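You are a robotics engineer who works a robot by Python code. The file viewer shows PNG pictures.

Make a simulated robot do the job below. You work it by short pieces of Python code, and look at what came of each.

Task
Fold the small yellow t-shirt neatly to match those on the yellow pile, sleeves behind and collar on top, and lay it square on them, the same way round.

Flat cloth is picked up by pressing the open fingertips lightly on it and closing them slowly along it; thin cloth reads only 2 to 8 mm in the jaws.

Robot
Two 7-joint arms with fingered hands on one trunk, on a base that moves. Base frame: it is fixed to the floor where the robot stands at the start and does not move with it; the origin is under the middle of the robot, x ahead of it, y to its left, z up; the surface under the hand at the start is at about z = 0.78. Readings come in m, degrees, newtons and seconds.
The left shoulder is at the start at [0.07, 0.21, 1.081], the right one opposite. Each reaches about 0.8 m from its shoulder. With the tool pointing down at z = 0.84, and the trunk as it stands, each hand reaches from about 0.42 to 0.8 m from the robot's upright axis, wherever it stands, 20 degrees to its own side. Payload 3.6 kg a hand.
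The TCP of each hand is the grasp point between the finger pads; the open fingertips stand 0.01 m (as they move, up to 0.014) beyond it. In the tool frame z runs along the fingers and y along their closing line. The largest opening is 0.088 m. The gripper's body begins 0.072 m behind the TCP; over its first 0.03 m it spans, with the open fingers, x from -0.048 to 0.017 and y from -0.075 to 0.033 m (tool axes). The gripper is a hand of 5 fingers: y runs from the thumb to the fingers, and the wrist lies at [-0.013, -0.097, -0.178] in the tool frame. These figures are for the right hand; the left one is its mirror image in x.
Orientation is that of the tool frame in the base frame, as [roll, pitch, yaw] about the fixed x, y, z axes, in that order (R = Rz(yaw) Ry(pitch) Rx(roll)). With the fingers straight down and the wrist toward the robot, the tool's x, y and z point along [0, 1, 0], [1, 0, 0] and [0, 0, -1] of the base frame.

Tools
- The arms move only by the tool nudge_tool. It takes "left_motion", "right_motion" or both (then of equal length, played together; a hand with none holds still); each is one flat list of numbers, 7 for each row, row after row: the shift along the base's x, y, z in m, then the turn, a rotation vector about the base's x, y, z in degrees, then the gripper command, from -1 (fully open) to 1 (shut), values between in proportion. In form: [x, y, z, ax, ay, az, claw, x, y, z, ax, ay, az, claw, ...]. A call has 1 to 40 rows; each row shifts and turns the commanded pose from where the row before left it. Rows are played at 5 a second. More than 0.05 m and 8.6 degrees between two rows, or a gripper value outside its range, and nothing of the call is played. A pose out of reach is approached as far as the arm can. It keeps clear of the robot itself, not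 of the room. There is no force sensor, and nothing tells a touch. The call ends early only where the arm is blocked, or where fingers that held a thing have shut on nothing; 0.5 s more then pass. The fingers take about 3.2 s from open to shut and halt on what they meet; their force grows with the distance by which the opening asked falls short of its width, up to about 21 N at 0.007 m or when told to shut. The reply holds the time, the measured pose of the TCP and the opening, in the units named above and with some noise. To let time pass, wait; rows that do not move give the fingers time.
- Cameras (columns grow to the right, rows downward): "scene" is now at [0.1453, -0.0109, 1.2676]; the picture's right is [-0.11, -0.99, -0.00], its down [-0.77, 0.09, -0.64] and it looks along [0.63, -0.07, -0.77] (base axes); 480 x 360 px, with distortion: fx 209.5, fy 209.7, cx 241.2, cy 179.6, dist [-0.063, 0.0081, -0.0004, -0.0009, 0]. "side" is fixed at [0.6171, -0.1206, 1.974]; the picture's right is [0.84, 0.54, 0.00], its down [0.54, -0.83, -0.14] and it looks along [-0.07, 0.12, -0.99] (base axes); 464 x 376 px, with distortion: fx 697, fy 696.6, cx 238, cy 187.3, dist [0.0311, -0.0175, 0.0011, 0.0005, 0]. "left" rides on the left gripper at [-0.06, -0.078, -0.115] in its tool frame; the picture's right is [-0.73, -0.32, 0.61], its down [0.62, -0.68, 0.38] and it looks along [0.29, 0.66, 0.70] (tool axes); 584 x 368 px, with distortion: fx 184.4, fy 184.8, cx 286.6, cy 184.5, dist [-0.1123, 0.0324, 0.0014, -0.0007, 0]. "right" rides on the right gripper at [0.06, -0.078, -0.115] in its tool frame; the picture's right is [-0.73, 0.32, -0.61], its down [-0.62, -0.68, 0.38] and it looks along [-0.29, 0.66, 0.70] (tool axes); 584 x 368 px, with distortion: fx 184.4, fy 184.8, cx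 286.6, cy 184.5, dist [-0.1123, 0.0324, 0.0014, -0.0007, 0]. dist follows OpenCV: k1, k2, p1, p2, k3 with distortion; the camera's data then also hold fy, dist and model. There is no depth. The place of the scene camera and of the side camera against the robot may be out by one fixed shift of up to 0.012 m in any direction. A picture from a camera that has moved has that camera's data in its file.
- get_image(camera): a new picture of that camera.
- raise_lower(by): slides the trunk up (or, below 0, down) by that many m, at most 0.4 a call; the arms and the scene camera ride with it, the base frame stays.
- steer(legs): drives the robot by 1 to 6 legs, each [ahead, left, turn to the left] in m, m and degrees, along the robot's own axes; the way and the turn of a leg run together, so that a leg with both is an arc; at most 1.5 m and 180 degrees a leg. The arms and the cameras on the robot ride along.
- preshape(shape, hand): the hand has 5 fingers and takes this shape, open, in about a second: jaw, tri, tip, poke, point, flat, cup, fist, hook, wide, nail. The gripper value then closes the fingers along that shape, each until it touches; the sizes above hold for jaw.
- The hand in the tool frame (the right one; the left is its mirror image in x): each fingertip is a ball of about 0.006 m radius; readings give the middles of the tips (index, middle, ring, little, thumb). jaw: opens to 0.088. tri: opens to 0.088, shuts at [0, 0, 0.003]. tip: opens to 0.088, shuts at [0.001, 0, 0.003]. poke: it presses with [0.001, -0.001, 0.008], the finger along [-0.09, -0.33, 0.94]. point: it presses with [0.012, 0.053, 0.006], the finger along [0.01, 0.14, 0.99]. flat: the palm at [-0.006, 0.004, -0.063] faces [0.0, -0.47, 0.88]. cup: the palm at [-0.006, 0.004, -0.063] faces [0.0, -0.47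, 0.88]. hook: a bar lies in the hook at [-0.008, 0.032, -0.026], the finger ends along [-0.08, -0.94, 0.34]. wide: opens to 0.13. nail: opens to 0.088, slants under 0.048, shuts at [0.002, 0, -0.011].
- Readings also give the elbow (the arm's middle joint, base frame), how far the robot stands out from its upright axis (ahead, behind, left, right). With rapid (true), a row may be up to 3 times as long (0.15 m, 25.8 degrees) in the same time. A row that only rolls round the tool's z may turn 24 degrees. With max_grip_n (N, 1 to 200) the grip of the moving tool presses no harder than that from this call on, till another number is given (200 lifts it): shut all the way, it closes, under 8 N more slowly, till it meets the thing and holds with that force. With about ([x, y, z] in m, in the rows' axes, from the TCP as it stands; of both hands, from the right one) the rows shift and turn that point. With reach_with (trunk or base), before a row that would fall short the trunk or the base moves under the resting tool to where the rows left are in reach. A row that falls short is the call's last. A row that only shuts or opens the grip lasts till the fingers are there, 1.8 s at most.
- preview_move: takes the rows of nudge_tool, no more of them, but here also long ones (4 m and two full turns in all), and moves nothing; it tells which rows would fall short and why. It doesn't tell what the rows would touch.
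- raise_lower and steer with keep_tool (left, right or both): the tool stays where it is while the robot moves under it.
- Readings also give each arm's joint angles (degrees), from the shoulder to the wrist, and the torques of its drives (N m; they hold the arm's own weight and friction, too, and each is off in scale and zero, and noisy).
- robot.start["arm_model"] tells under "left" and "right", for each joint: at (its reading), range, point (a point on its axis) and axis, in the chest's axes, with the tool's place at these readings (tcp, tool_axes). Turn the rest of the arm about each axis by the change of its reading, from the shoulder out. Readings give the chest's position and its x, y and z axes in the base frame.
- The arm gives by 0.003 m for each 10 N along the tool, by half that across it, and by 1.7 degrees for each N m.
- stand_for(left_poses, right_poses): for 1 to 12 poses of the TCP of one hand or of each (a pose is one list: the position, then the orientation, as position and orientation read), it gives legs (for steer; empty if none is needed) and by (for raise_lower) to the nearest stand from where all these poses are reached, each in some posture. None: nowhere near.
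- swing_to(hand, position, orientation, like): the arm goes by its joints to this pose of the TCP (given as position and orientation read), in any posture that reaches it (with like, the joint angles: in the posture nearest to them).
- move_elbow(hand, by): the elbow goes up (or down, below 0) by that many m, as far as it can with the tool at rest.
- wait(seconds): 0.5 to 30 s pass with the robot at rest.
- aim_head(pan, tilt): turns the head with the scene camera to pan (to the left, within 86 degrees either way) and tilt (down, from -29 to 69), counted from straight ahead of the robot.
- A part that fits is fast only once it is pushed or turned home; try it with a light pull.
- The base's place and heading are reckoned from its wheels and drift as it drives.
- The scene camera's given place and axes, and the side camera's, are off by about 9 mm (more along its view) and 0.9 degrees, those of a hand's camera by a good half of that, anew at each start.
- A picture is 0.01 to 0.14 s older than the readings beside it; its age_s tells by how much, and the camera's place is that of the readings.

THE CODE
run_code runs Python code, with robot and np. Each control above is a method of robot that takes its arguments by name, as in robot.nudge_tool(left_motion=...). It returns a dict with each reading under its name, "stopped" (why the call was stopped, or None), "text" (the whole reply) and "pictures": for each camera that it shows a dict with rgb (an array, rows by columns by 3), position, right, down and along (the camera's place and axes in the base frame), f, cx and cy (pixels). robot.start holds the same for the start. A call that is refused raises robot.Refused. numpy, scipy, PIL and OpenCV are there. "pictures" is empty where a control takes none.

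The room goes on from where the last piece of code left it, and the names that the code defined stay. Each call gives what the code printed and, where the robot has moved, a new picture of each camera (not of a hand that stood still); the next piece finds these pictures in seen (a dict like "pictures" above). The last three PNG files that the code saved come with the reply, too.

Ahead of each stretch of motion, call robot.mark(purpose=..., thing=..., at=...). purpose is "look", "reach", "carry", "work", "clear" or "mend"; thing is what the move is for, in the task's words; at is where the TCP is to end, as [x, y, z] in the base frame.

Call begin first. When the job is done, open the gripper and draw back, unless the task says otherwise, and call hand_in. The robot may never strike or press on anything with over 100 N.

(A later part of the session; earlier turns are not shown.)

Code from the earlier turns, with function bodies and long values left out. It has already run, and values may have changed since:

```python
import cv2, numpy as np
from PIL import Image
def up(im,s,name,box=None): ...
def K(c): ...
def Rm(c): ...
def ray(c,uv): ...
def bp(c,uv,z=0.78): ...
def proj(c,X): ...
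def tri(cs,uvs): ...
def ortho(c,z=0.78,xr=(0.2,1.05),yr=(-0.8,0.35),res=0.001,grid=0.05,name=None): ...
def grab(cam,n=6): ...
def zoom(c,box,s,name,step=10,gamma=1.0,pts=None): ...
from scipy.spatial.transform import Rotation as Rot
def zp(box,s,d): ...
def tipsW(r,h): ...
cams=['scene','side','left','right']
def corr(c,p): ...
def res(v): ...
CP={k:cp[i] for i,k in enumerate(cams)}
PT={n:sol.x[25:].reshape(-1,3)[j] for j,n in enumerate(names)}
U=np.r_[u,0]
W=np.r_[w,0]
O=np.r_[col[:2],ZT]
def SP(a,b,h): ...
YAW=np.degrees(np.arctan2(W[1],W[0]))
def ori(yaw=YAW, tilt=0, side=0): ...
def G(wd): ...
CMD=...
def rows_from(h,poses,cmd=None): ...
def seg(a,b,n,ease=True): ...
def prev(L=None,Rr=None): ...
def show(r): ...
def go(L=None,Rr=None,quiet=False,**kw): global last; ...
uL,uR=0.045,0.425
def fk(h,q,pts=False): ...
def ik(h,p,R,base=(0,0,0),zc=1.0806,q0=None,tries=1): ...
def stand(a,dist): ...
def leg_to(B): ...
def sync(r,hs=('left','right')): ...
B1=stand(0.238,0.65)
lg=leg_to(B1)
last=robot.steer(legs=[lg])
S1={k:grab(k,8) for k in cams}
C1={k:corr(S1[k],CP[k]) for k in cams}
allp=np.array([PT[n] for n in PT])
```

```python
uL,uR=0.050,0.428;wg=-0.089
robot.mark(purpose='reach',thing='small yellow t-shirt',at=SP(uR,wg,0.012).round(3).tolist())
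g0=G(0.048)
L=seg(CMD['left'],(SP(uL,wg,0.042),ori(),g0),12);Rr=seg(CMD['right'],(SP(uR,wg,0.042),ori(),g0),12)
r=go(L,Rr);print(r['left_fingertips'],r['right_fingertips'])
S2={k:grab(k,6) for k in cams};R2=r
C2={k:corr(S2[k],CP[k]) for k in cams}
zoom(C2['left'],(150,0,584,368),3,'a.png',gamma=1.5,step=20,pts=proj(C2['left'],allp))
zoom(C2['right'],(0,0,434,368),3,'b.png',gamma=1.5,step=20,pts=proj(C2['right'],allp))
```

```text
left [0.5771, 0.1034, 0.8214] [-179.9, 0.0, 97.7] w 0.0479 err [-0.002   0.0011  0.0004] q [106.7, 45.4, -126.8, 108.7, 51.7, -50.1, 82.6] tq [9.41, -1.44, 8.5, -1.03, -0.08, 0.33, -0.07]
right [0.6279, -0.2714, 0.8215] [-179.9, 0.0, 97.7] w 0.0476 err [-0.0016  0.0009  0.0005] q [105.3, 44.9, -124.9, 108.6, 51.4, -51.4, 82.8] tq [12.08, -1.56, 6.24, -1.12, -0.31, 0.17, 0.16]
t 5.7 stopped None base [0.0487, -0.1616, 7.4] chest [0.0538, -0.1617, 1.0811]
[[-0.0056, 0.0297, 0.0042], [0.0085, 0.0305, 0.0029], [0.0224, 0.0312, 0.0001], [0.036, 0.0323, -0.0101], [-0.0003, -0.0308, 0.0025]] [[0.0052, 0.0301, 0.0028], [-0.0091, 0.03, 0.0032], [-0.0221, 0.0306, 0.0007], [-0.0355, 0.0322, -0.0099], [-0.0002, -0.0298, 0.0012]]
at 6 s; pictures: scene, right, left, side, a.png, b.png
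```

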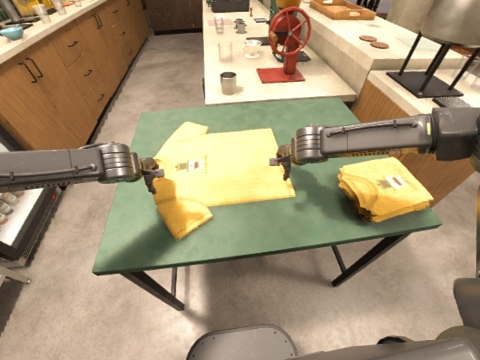

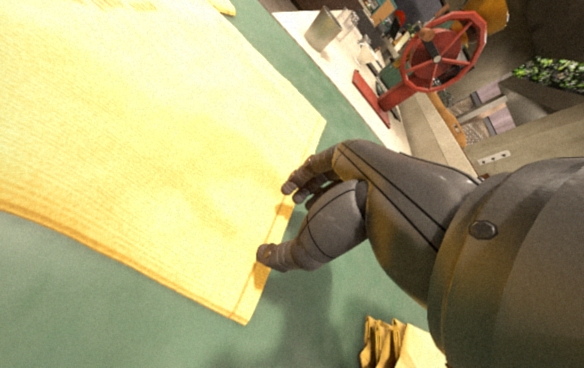

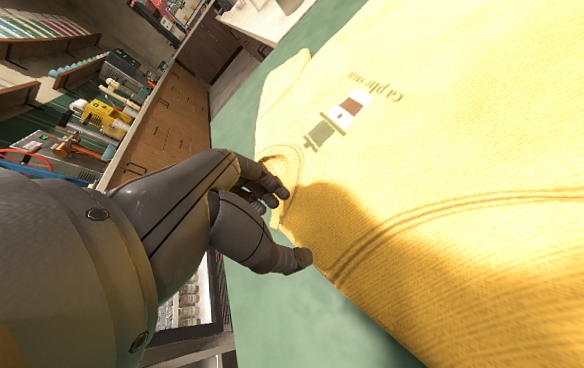

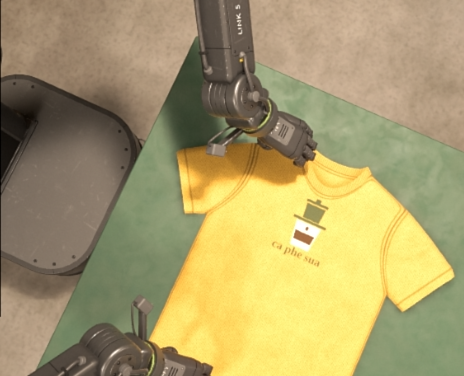

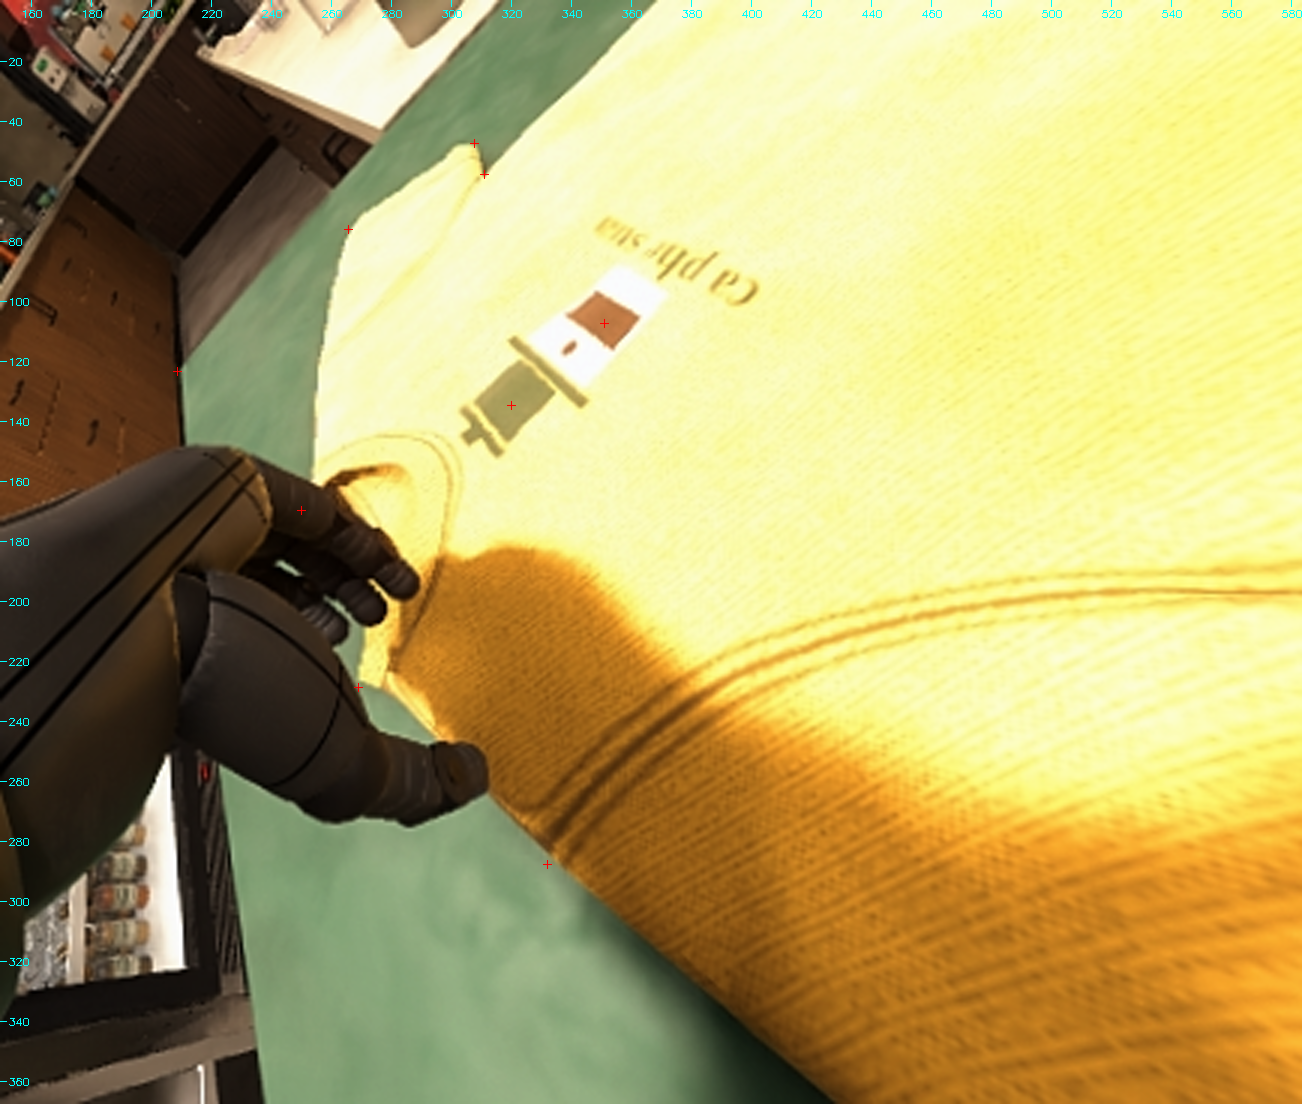

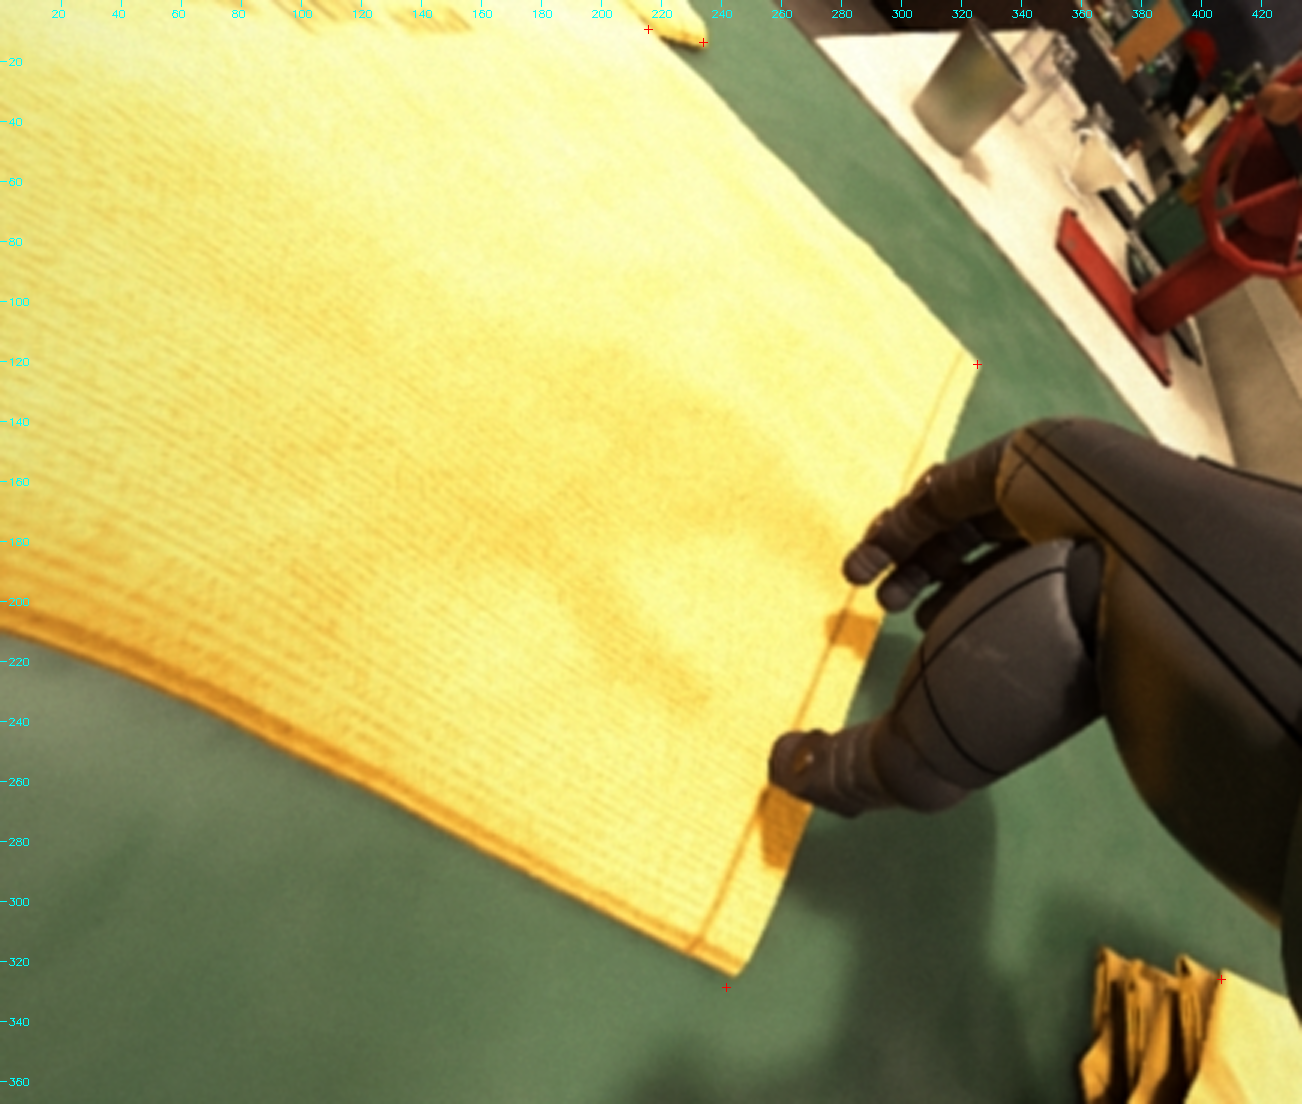

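```python
r=robot.get_image(camera='side');print([k for k in r.keys()])
def avg(n=8):
    rs=[robot.get_image(camera='side') for i in range(n)]
    if 'left_position' not in rs[0]: return None
    return {k:np.mean([x[k] for x in rs],0) for k in rs[0] if any(s in k for s in('position','torques','fingertips','grip_width'))}
A0=avg();print(A0)
sync(R2)
if A0:
    for h in('left','right'): CMD[h][0]=A0[h+'_position']
L=seg(CMD['left'],(SP(uL,wg,0.014),ori(tilt=1.5),g0),3);Rr=seg(CMD['right'],(SP(uR,wg,0.014),ori(tilt=1.5),g0),3)
L+=seg(L[-1],(SP(uL,wg,0.009),ori(tilt=1.5),g0),2);Rr+=seg(Rr[-1],(SP(uR,wg,0.009),ori(tilt=1.5),g0),2)
r=go(L,Rr);print(r['left_fingertips'],r['right_fingertips'])
A1=avg();print(A1)
```

```text
['stopped', 'text', 'taken', 'pictures']
None
left [0.5793, 0.1023, 0.7916] [178.6, 0.2, 97.6] w 0.0479 err [ 0.0002 -0.      0.0036] q [99.2, 46.1, -122.5, 107.3, 44.7, -50.7, 84.5] tq [7.21, -1.72, 4.98, 0.03, 0.19, 0.12, -0.11]
right [0.6293, -0.2716, 0.7916] [178.7, 0.2, 97.7] w 0.0476 err [-0.0002  0.0007  0.0036] q [101.0, 44.3, -124.9, 107.3, 45.0, -50.4, 86.5] tq [9.43, -1.39, 4.04, -0.73, 0.06, 0.18, 0.13]
t 7.3 stopped None base [0.0487, -0.1616, 7.4] chest [0.0523, -0.162, 1.0769]
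[[-0.0056, 0.0297, 0.0042], [0.0085, 0.0305, 0.0029], [0.0224, 0.0312, 0.0001], [0.036, 0.0323, -0.0101], [-0.0003, -0.0308, 0.0025]] [[0.0052, 0.0301, 0.0028], [-0.0091, 0.03, 0.0032], [-0.0221, 0.0306, 0.0007], [-0.0355, 0.0322, -0.0099], [-0.0002, -0.0298, 0.0012]]
None
at 7 s; pictures: scene, right, left, side
```

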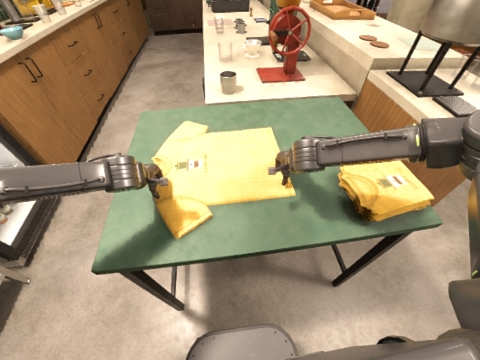

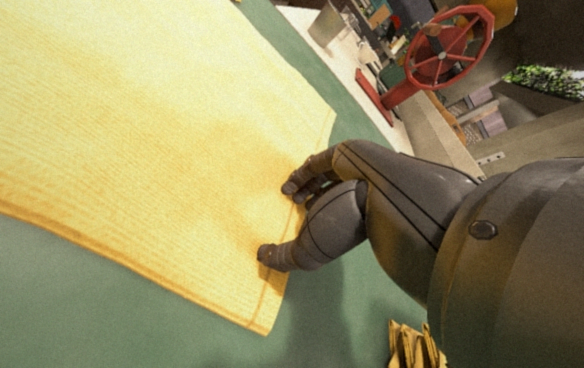

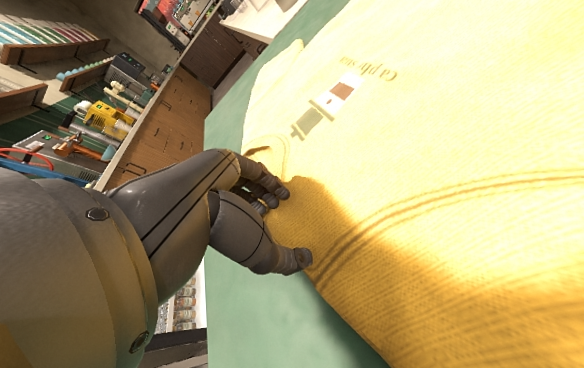

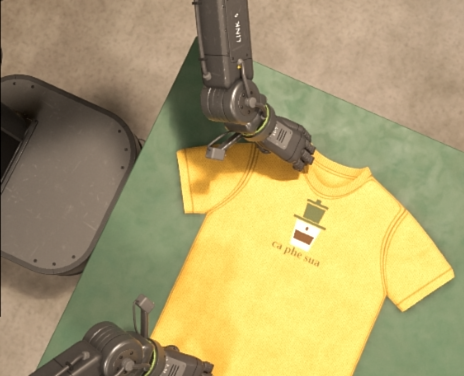

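```python
robot.mark(purpose='work',thing='small yellow t-shirt',at=SP(uR,wg,0.012).round(3).tolist())
L=seg(CMD['left'],(SP(uL,wg,0.0105),ori(tilt=1.5),1.0),13,False);Rr=seg(CMD['right'],(SP(uR,wg,0.0105),ori(tilt=1.5),1.0),13,False)
L+=[L[-1]];Rr+=[Rr[-1]]
r=go(L,Rr);print(r['left_fingertips'],r['right_fingertips'])
def look(n=3,ks=cams):
    S={k:grab(k,n) for k in ks};return {k:corr(S[k],CP[k]) for k in ks}
C=look()
a=zoom(C['left'],(220,130,400,300),4,None,gamma=1.5,step=20);b=zoom(C['right'],(180,130,360,300),4,None,gamma=1.5,step=20)
Image.fromarray(np.hstack([a,b])).save('a.png')
zoom(C['scene'],(120,110,320,250),6,'b.png',gamma=2.5)
```

```text
left [0.5791, 0.1026, 0.7907] [178.4, 0.2, 97.6] w 0.0078 err [0.     0.0003 0.0012] q [98.6, 46.1, -122.7, 107.3, 43.5, -50.5, 85.3] tq [8.38, -1.05, 6.64, 0.24, 0.08, 0.05, -0.07]
right [0.6293, -0.2723, 0.7911] [178.5, 0.2, 97.7] w 0.0048 err [-0.0002  0.      0.0016] q [100.5, 44.4, -125.1, 107.3, 43.9, -50.3, 87.2] tq [10.59, -0.32, 4.75, -0.2, -0.03, 0.14, 0.14]
t 13.3 stopped None base [0.0487, -0.1616, 7.4] chest [0.0531, -0.1618, 1.0807]
[[-0.0039, 0.0113, 0.0036], [0.0089, 0.0092, 0.0029], [0.0231, 0.0059, 0.0011], [0.0358, 0.007, -0.0098], [-0.0017, -0.0018, 0.0002]] [[0.0069, 0.0099, 0.003], [-0.0085, 0.0083, 0.003], [-0.0235, 0.0051, 0.0002], [-0.0359, 0.0062, -0.0103], [0.0006, -0.001, -0.0004]]
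at 13 s; pictures: scene, right, left, side, a.png, b.png
```

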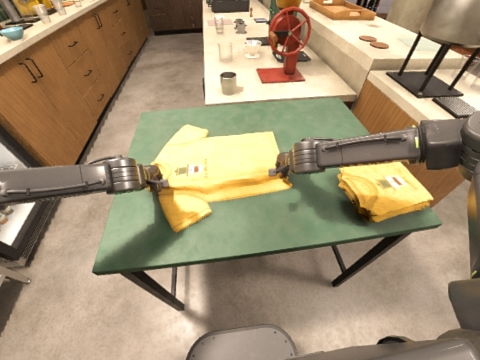

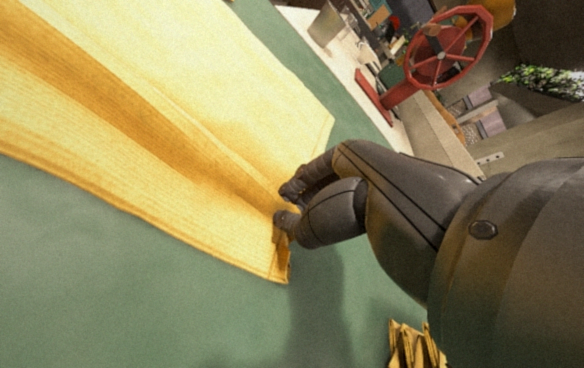

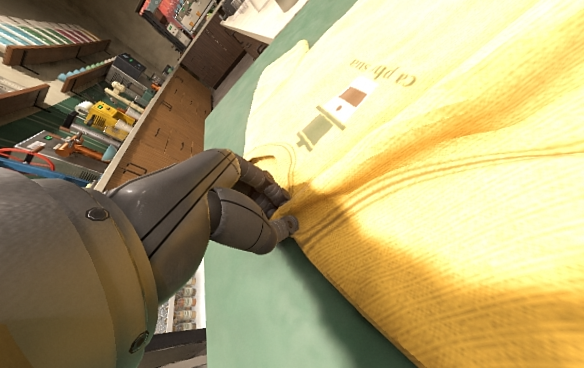

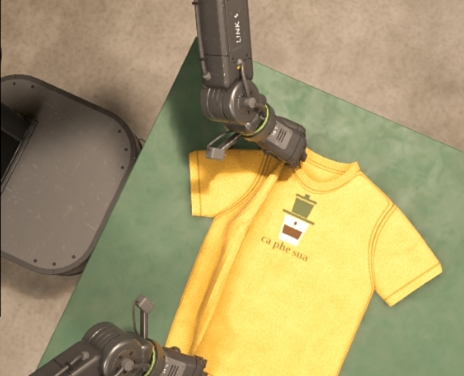

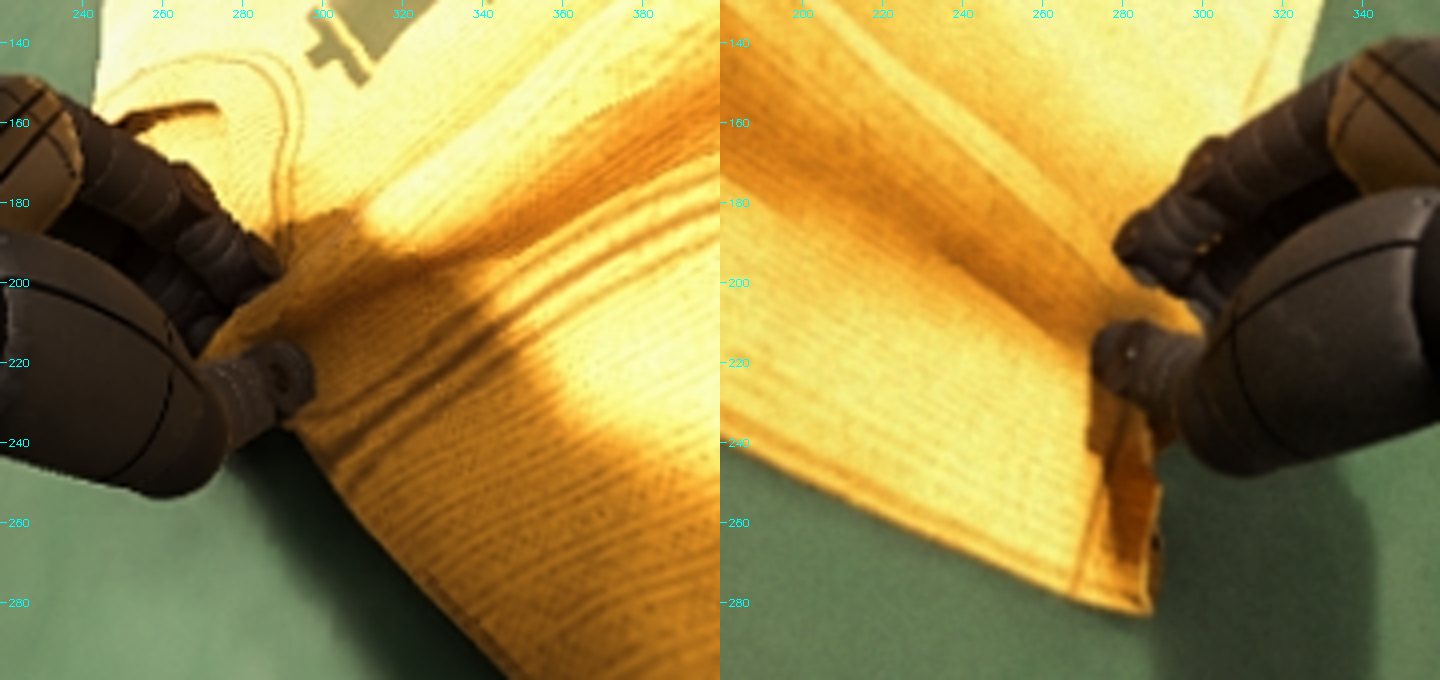

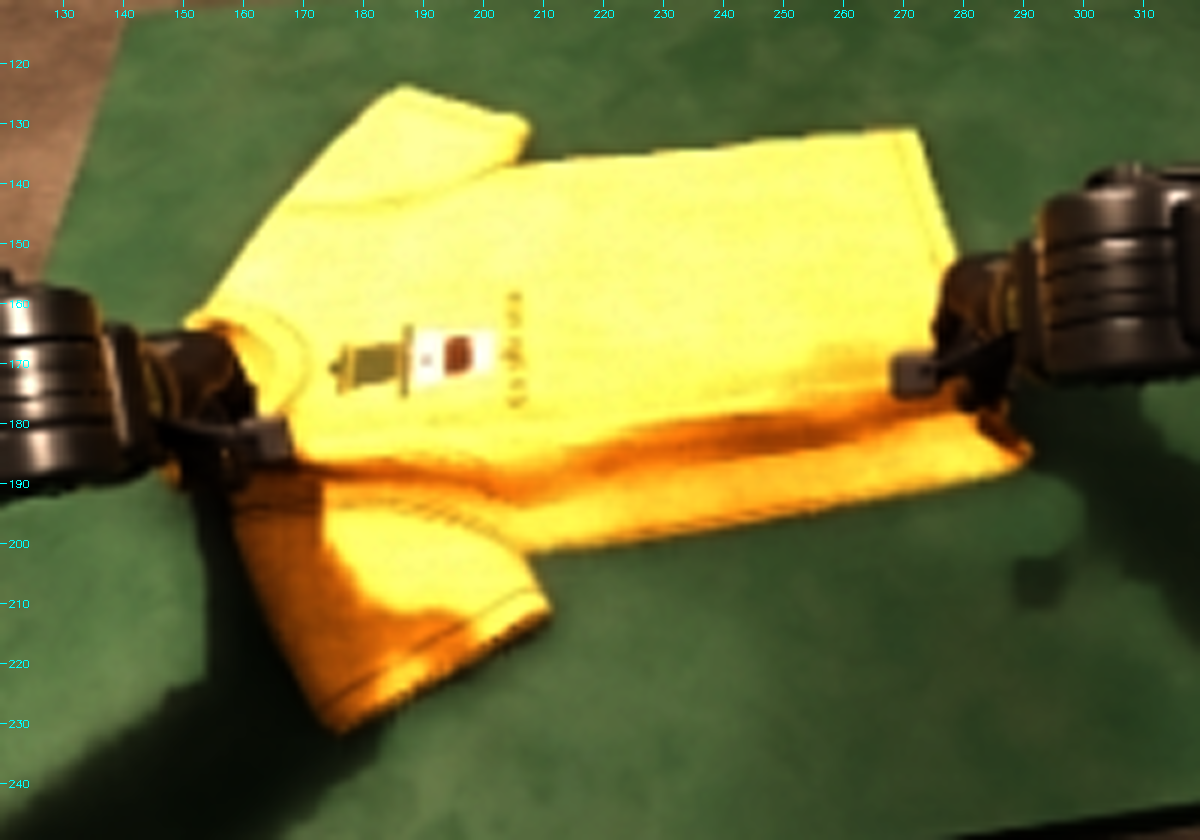

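```python
robot.mark(purpose='work',thing='small yellow t-shirt',at=SP(uR+0.003,-0.13,0.36).round(3).tolist())
uL2,uR2=uL-0.003,uR+0.003
L=seg(CMD['left'],(SP(uL2,-0.10,0.13),ori(tilt=5),1.0),9);Rr=seg(CMD['right'],(SP(uR2,-0.10,0.13),ori(tilt=5),1.0),9)
r=go(L,Rr)
C=look()
zoom(C['right'],(0,60,400,368),3,'a.png',gamma=1.5,step=20)
zoom(C['scene'],(100,90,340,250),5,'b.png',gamma=2.5)
zoom(C['side'],(100,100,464,376),3,'c.png',gamma=2)
```

```text
left [0.568, 0.104, 0.9094] [175.1, 0.1, 97.6] w 0.0075 err [0.0002 0.0002 0.0004] q [113.1, 52.3, -118.4, 116.6, 56.0, -58.8, 77.1] tq [8.83, -2.1, 8.89, -1.52, -0.22, -0.08, -0.11]
right [0.6189, -0.2767, 0.9098] [175.1, 0.0, 97.7] w 0.0044 err [-0.0001  0.0001  0.0008] q [116.6, 50.2, -122.7, 116.8, 56.4, -57.3, 79.8] tq [11.39, -1.44, 6.5, -1.47, -0.44, 0.07, 0.14]
t 15.6 stopped None base [0.0486, -0.1616, 7.4] chest [0.0536, -0.1617, 1.0805]
at 16 s; pictures: scene, right, left, side, a.png, b.png, c.png
```

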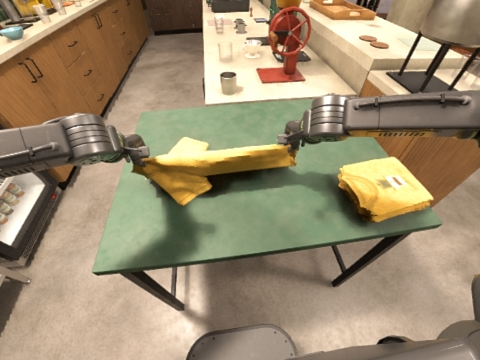

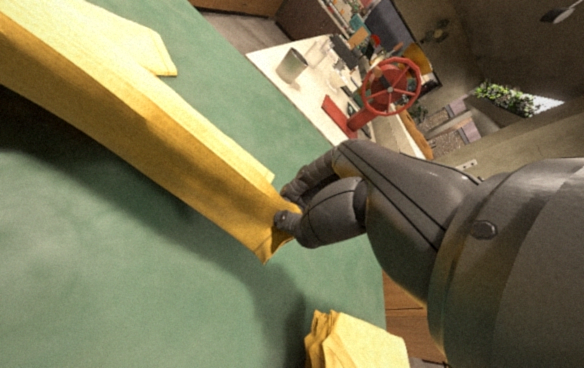

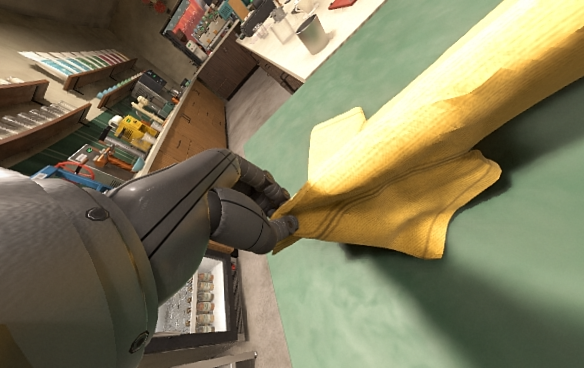

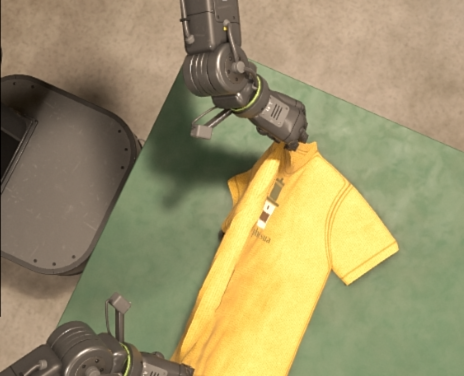

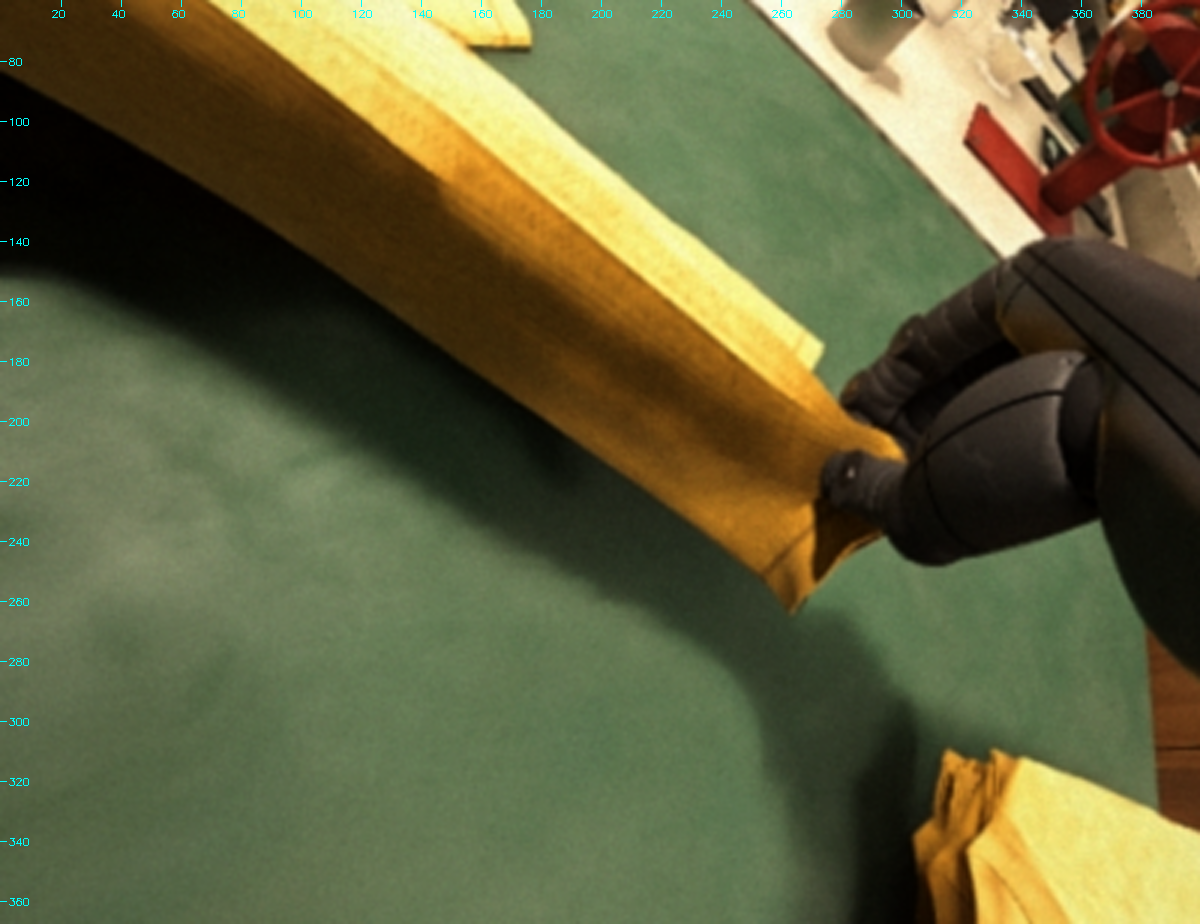

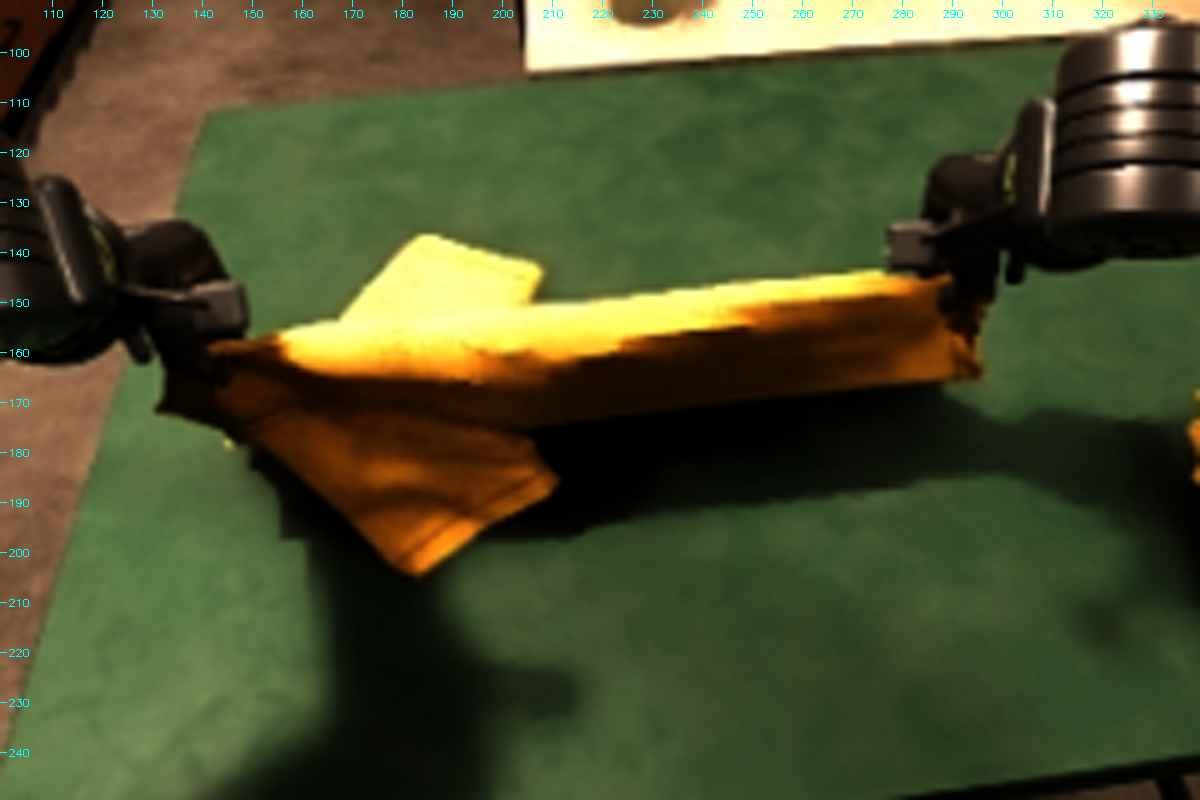

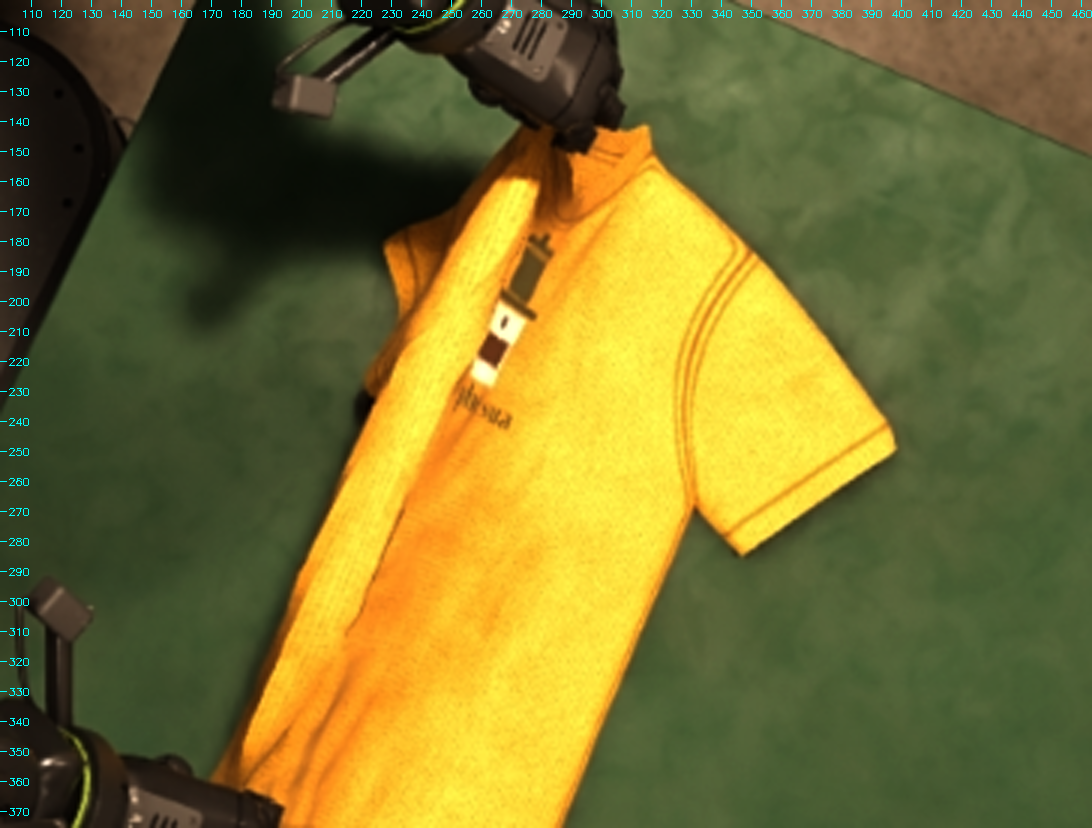

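```python
L=seg(CMD['left'],(SP(uL2,-0.14,0.365),ori(tilt=5),1.0),14);Rr=seg(CMD['right'],(SP(uR2,-0.14,0.365),ori(tilt=5),1.0),14)
prev(L,Rr)
r=go(L,Rr)
C=look()
zoom(C['scene'],(40,40,380,280),4,'b.png',gamma=1.5)
zoom(C['side'],(50,50,400,376),3,'c.png',gamma=1.5)
```

```text
every row is in reach
left fingertips at the last pose, as now bent (base frame): [[0.54, 0.095, 1.142], [0.536, 0.109, 1.142], [0.53, 0.123, 1.144], [0.53, 0.136, 1.155], [0.527, 0.097, 1.144]]
right fingertips at the last pose, as now bent (base frame): [[0.589, -0.276, 1.143], [0.589, -0.29, 1.142], [0.586, -0.304, 1.145], [0.588, -0.317, 1.155], [0.578, -0.282, 1.145]]
left [0.5288, 0.0991, 1.1445] [175.2, 0.1, 97.6] w 0.0075 err [0.0007 0.0006 0.0005] q [146.5, 48.6, -116.6, 107.8, 94.7, -72.2, 56.3] tq [6.63, -4.1, 7.79, -3.44, -0.24, 0.22, -0.12]
right [0.5799, -0.2812, 1.1447] [175.1, 0.1, 97.7] w 0.0044 err [0.0005 0.0009 0.0007] q [146.6, 47.6, -116.6, 107.8, 94.7, -72.2, 57.2] tq [8.97, -3.94, 5.7, -3.44, -0.63, 0.29, 0.2]
t 19.0 stopped None base [0.0487, -0.1616, 7.4] chest [0.0533, -0.1616, 1.0807]
at 20 s; pictures: scene, right, left, side, b.png, c.png
```

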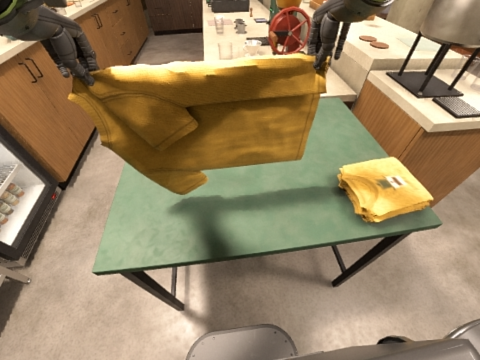

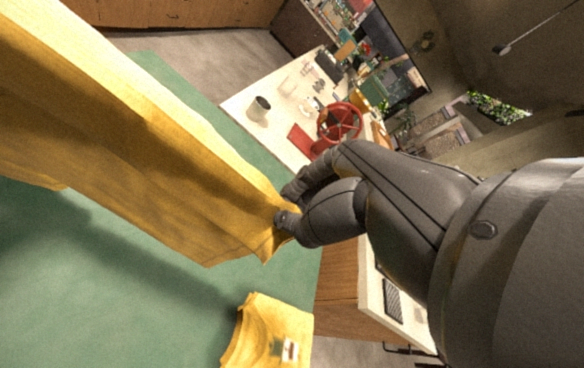

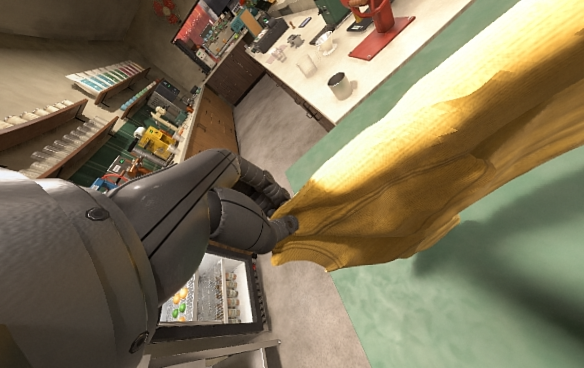

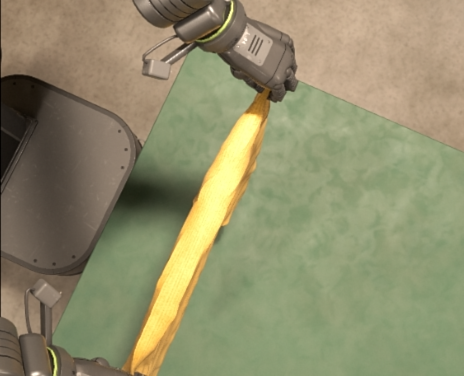

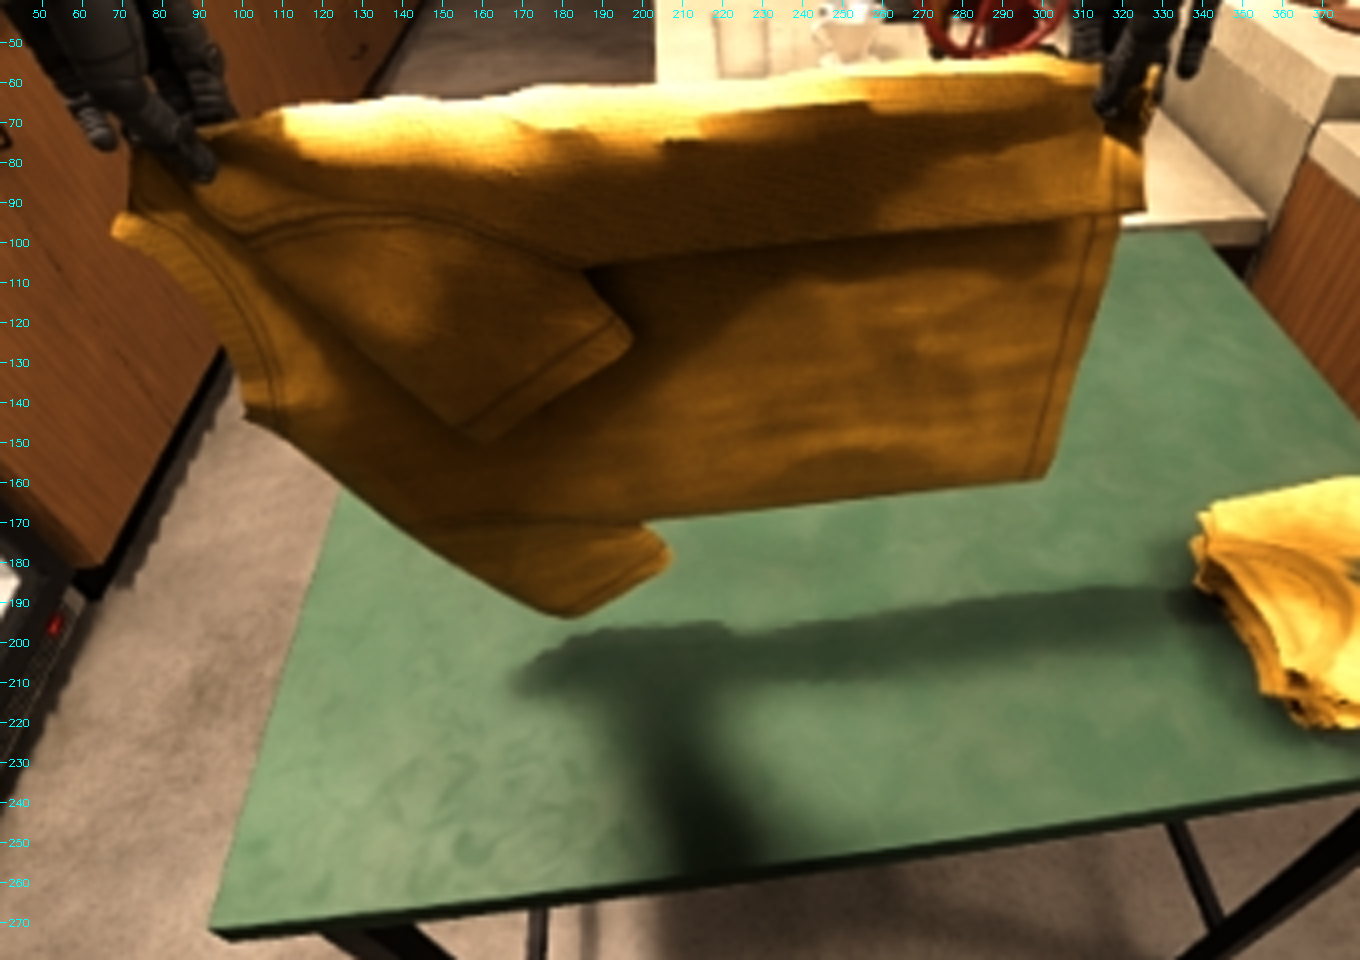

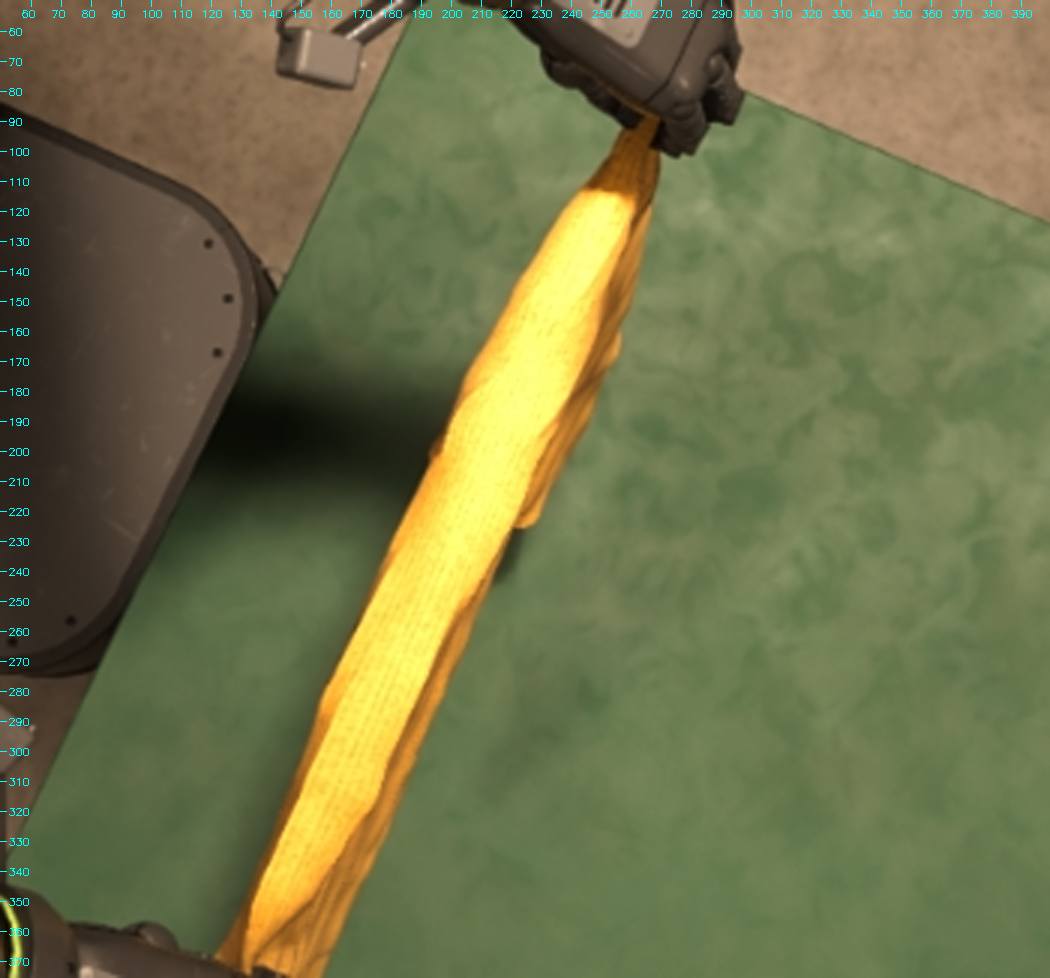

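```python
def toS(X):
    X=np.array(X,float).reshape(-1,3)-O;return np.c_[X@U,X@W,X[:,2]]
def bpw(c,uv,wv):
    d=ray(c,uv);o=np.array(c['position']);t=(wv-(o-O)@W)/(d@W);return toS(o+d*t[:,None])
pts=zp((40,40),4,dict(fst=(565,618),fsl=(672,560),fa=(645,520),fh=(1047,478),nh=(1146,210),na=(582,268),nst=(485,445),nsl=(634,342),nc=(110,232),fc=(245,418),topmid=(650,85)))
for k,v in pts.items(): print(k,[bpw(C['scene'],[v],wv)[0].round(3) for wv in(-0.15,-0.135,-0.12)])
print('fh',[ (toS(x),e) for x,e in [tri([C['scene'],C['right']],[pts['fh'],(207,267)])]])
print('nh',[ (toS(x),e) for x,e in [tri([C['scene'],C['right']],[pts['nh'],(264,264)])]])
print('fsl',[ (toS(x),e) for x,e in [tri([C['scene'],C['side']],[pts['fsl'],(225,224)])]])
print(toS(last['left_position']),toS(last['right_position']))
```

```text
fst [array([ 0.128, -0.15 ,  0.05 ]), array([ 0.123, -0.135,  0.031]), array([ 0.117, -0.12 ,  0.011])]
fsl [array([ 0.208, -0.15 ,  0.1  ]), array([ 0.205, -0.135,  0.082]), array([ 0.203, -0.12 ,  0.065])]
fa [array([ 0.196, -0.15 ,  0.139]), array([ 0.194, -0.135,  0.123]), array([ 0.191, -0.12 ,  0.107])]
fh [array([ 0.446, -0.15 ,  0.142]), array([ 0.455, -0.135,  0.127]), array([ 0.463, -0.12 ,  0.111])]
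nh [array([ 0.458, -0.15 ,  0.318]), array([ 0.467, -0.135,  0.31 ]), array([ 0.475, -0.12 ,  0.301])]
na [array([ 0.194, -0.15 ,  0.308]), array([ 0.191, -0.135,  0.299]), array([ 0.189, -0.12 ,  0.291])]
nst [array([ 0.121, -0.15 ,  0.209]), array([ 0.116, -0.135,  0.197]), array([ 0.11 , -0.12 ,  0.184])]
nsl [array([ 0.211, -0.15 ,  0.266]), array([ 0.209, -0.135,  0.256]), array([ 0.207, -0.12 ,  0.245])]
nc [array([ 0.003, -0.15 ,  0.345]), array([-0.008, -0.135,  0.338]), array([-0.018, -0.12 ,  0.331])]
fc [array([ 0.009, -0.15 ,  0.243]), array([-0.001, -0.135,  0.231]), array([-0.012, -0.12 ,  0.22 ])]
topmid [array([ 0.236, -0.15 ,  0.384]), array([ 0.235, -0.135,  0.379]), array([ 0.234, -0.12 ,  0.373])]
fh [(array([[ 0.45490098, -0.1344242 ,  0.12599132]]), [array([ 0., -0.]), array([-0., -0.])])]
nh [(array([[ 0.45323562, -0.15910206,  0.32277653]]), [array([ 0.1, -0. ]), array([-0.2, -0.2])])]
fsl [(array([[ 0.20194328, -0.12643128,  0.07222007]]), [array([-0.9,  0.1]), array([-0.5,  1.4])])]
[[ 0.04646405 -0.13926458  0.3655    ]] [[ 0.43018178 -0.13934752  0.3657    ]]
at 20 s; pictures: none, as the robot has not moved
```

```python
from scipy.interpolate import PchipInterpolator
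def curve(way,n,ease=0.6):
    way=np.array(way,float);d=np.r_[0,np.cumsum(np.linalg.norm(np.diff(way[:,:2],axis=0),axis=1))];d/=d[-1]
    t=np.arange(1,n+1)/n;s=(1-ease)*t+ease*(3*t*t-2*t**3)
    return PchipInterpolator(d,way)(s)
def both(way,n,g=1.0):
    c=curve(way,n)
    return [(SP(uL2,b,h),ori(tilt=t),g) for b,h,t in c],[(SP(uR2,b,h),ori(tilt=t),g) for b,h,t in c]
robot.mark(purpose='work',thing='small yellow t-shirt',at=SP(uR2,0.058,0.17).round(3).tolist())
L,Rr=both([(-0.14,0.365,5),(-0.133,0.338,5),(-0.085,0.303,5),(0.0,0.225,5),(0.058,0.17,5)],20)
prev(L,Rr)
r=go(L,Rr)
C=look()
zoom(C['scene'],(100,70,340,230),5,'b.png',gamma=1.5)
zoom(C['side'],(130,80,464,376),3,'c.png',gamma=1.5)
```

```text
every row is in reach
left fingertips at the last pose, as now bent (base frame): [[0.737, 0.121, 0.948], [0.733, 0.136, 0.947], [0.727, 0.149, 0.95], [0.726, 0.162, 0.96], [0.723, 0.123, 0.949]]
right fingertips at the last pose, as now bent (base frame): [[0.785, -0.249, 0.948], [0.785, -0.263, 0.948], [0.783, -0.278, 0.95], [0.785, -0.29, 0.96], [0.775, -0.255, 0.95]]
left [0.7251, 0.1257, 0.9498] [175.2, 0.1, 97.6] w 0.0075 err [0.0007 0.0008 0.0008] q [111.7, 29.7, -121.8, 70.3, 84.7, -45.0, 47.9] tq [11.43, -1.21, 7.33, -2.87, -0.27, 0.51, -0.07]
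right [0.7763, -0.2553, 0.95] [175.2, 0.0, 97.7] w 0.0044 err [0.0007 0.0004 0.001 ] q [111.4, 29.3, -121.2, 70.5, 83.7, -45.7, 49.0] tq [14.86, -0.72, 5.32, -3.32, -0.49, 0.43, 0.22]
t 24.2 stopped None base [0.0487, -0.1616, 7.4] chest [0.055, -0.1616, 1.0808]
at 25 s; pictures: scene, right, left, side, b.png, c.png
```

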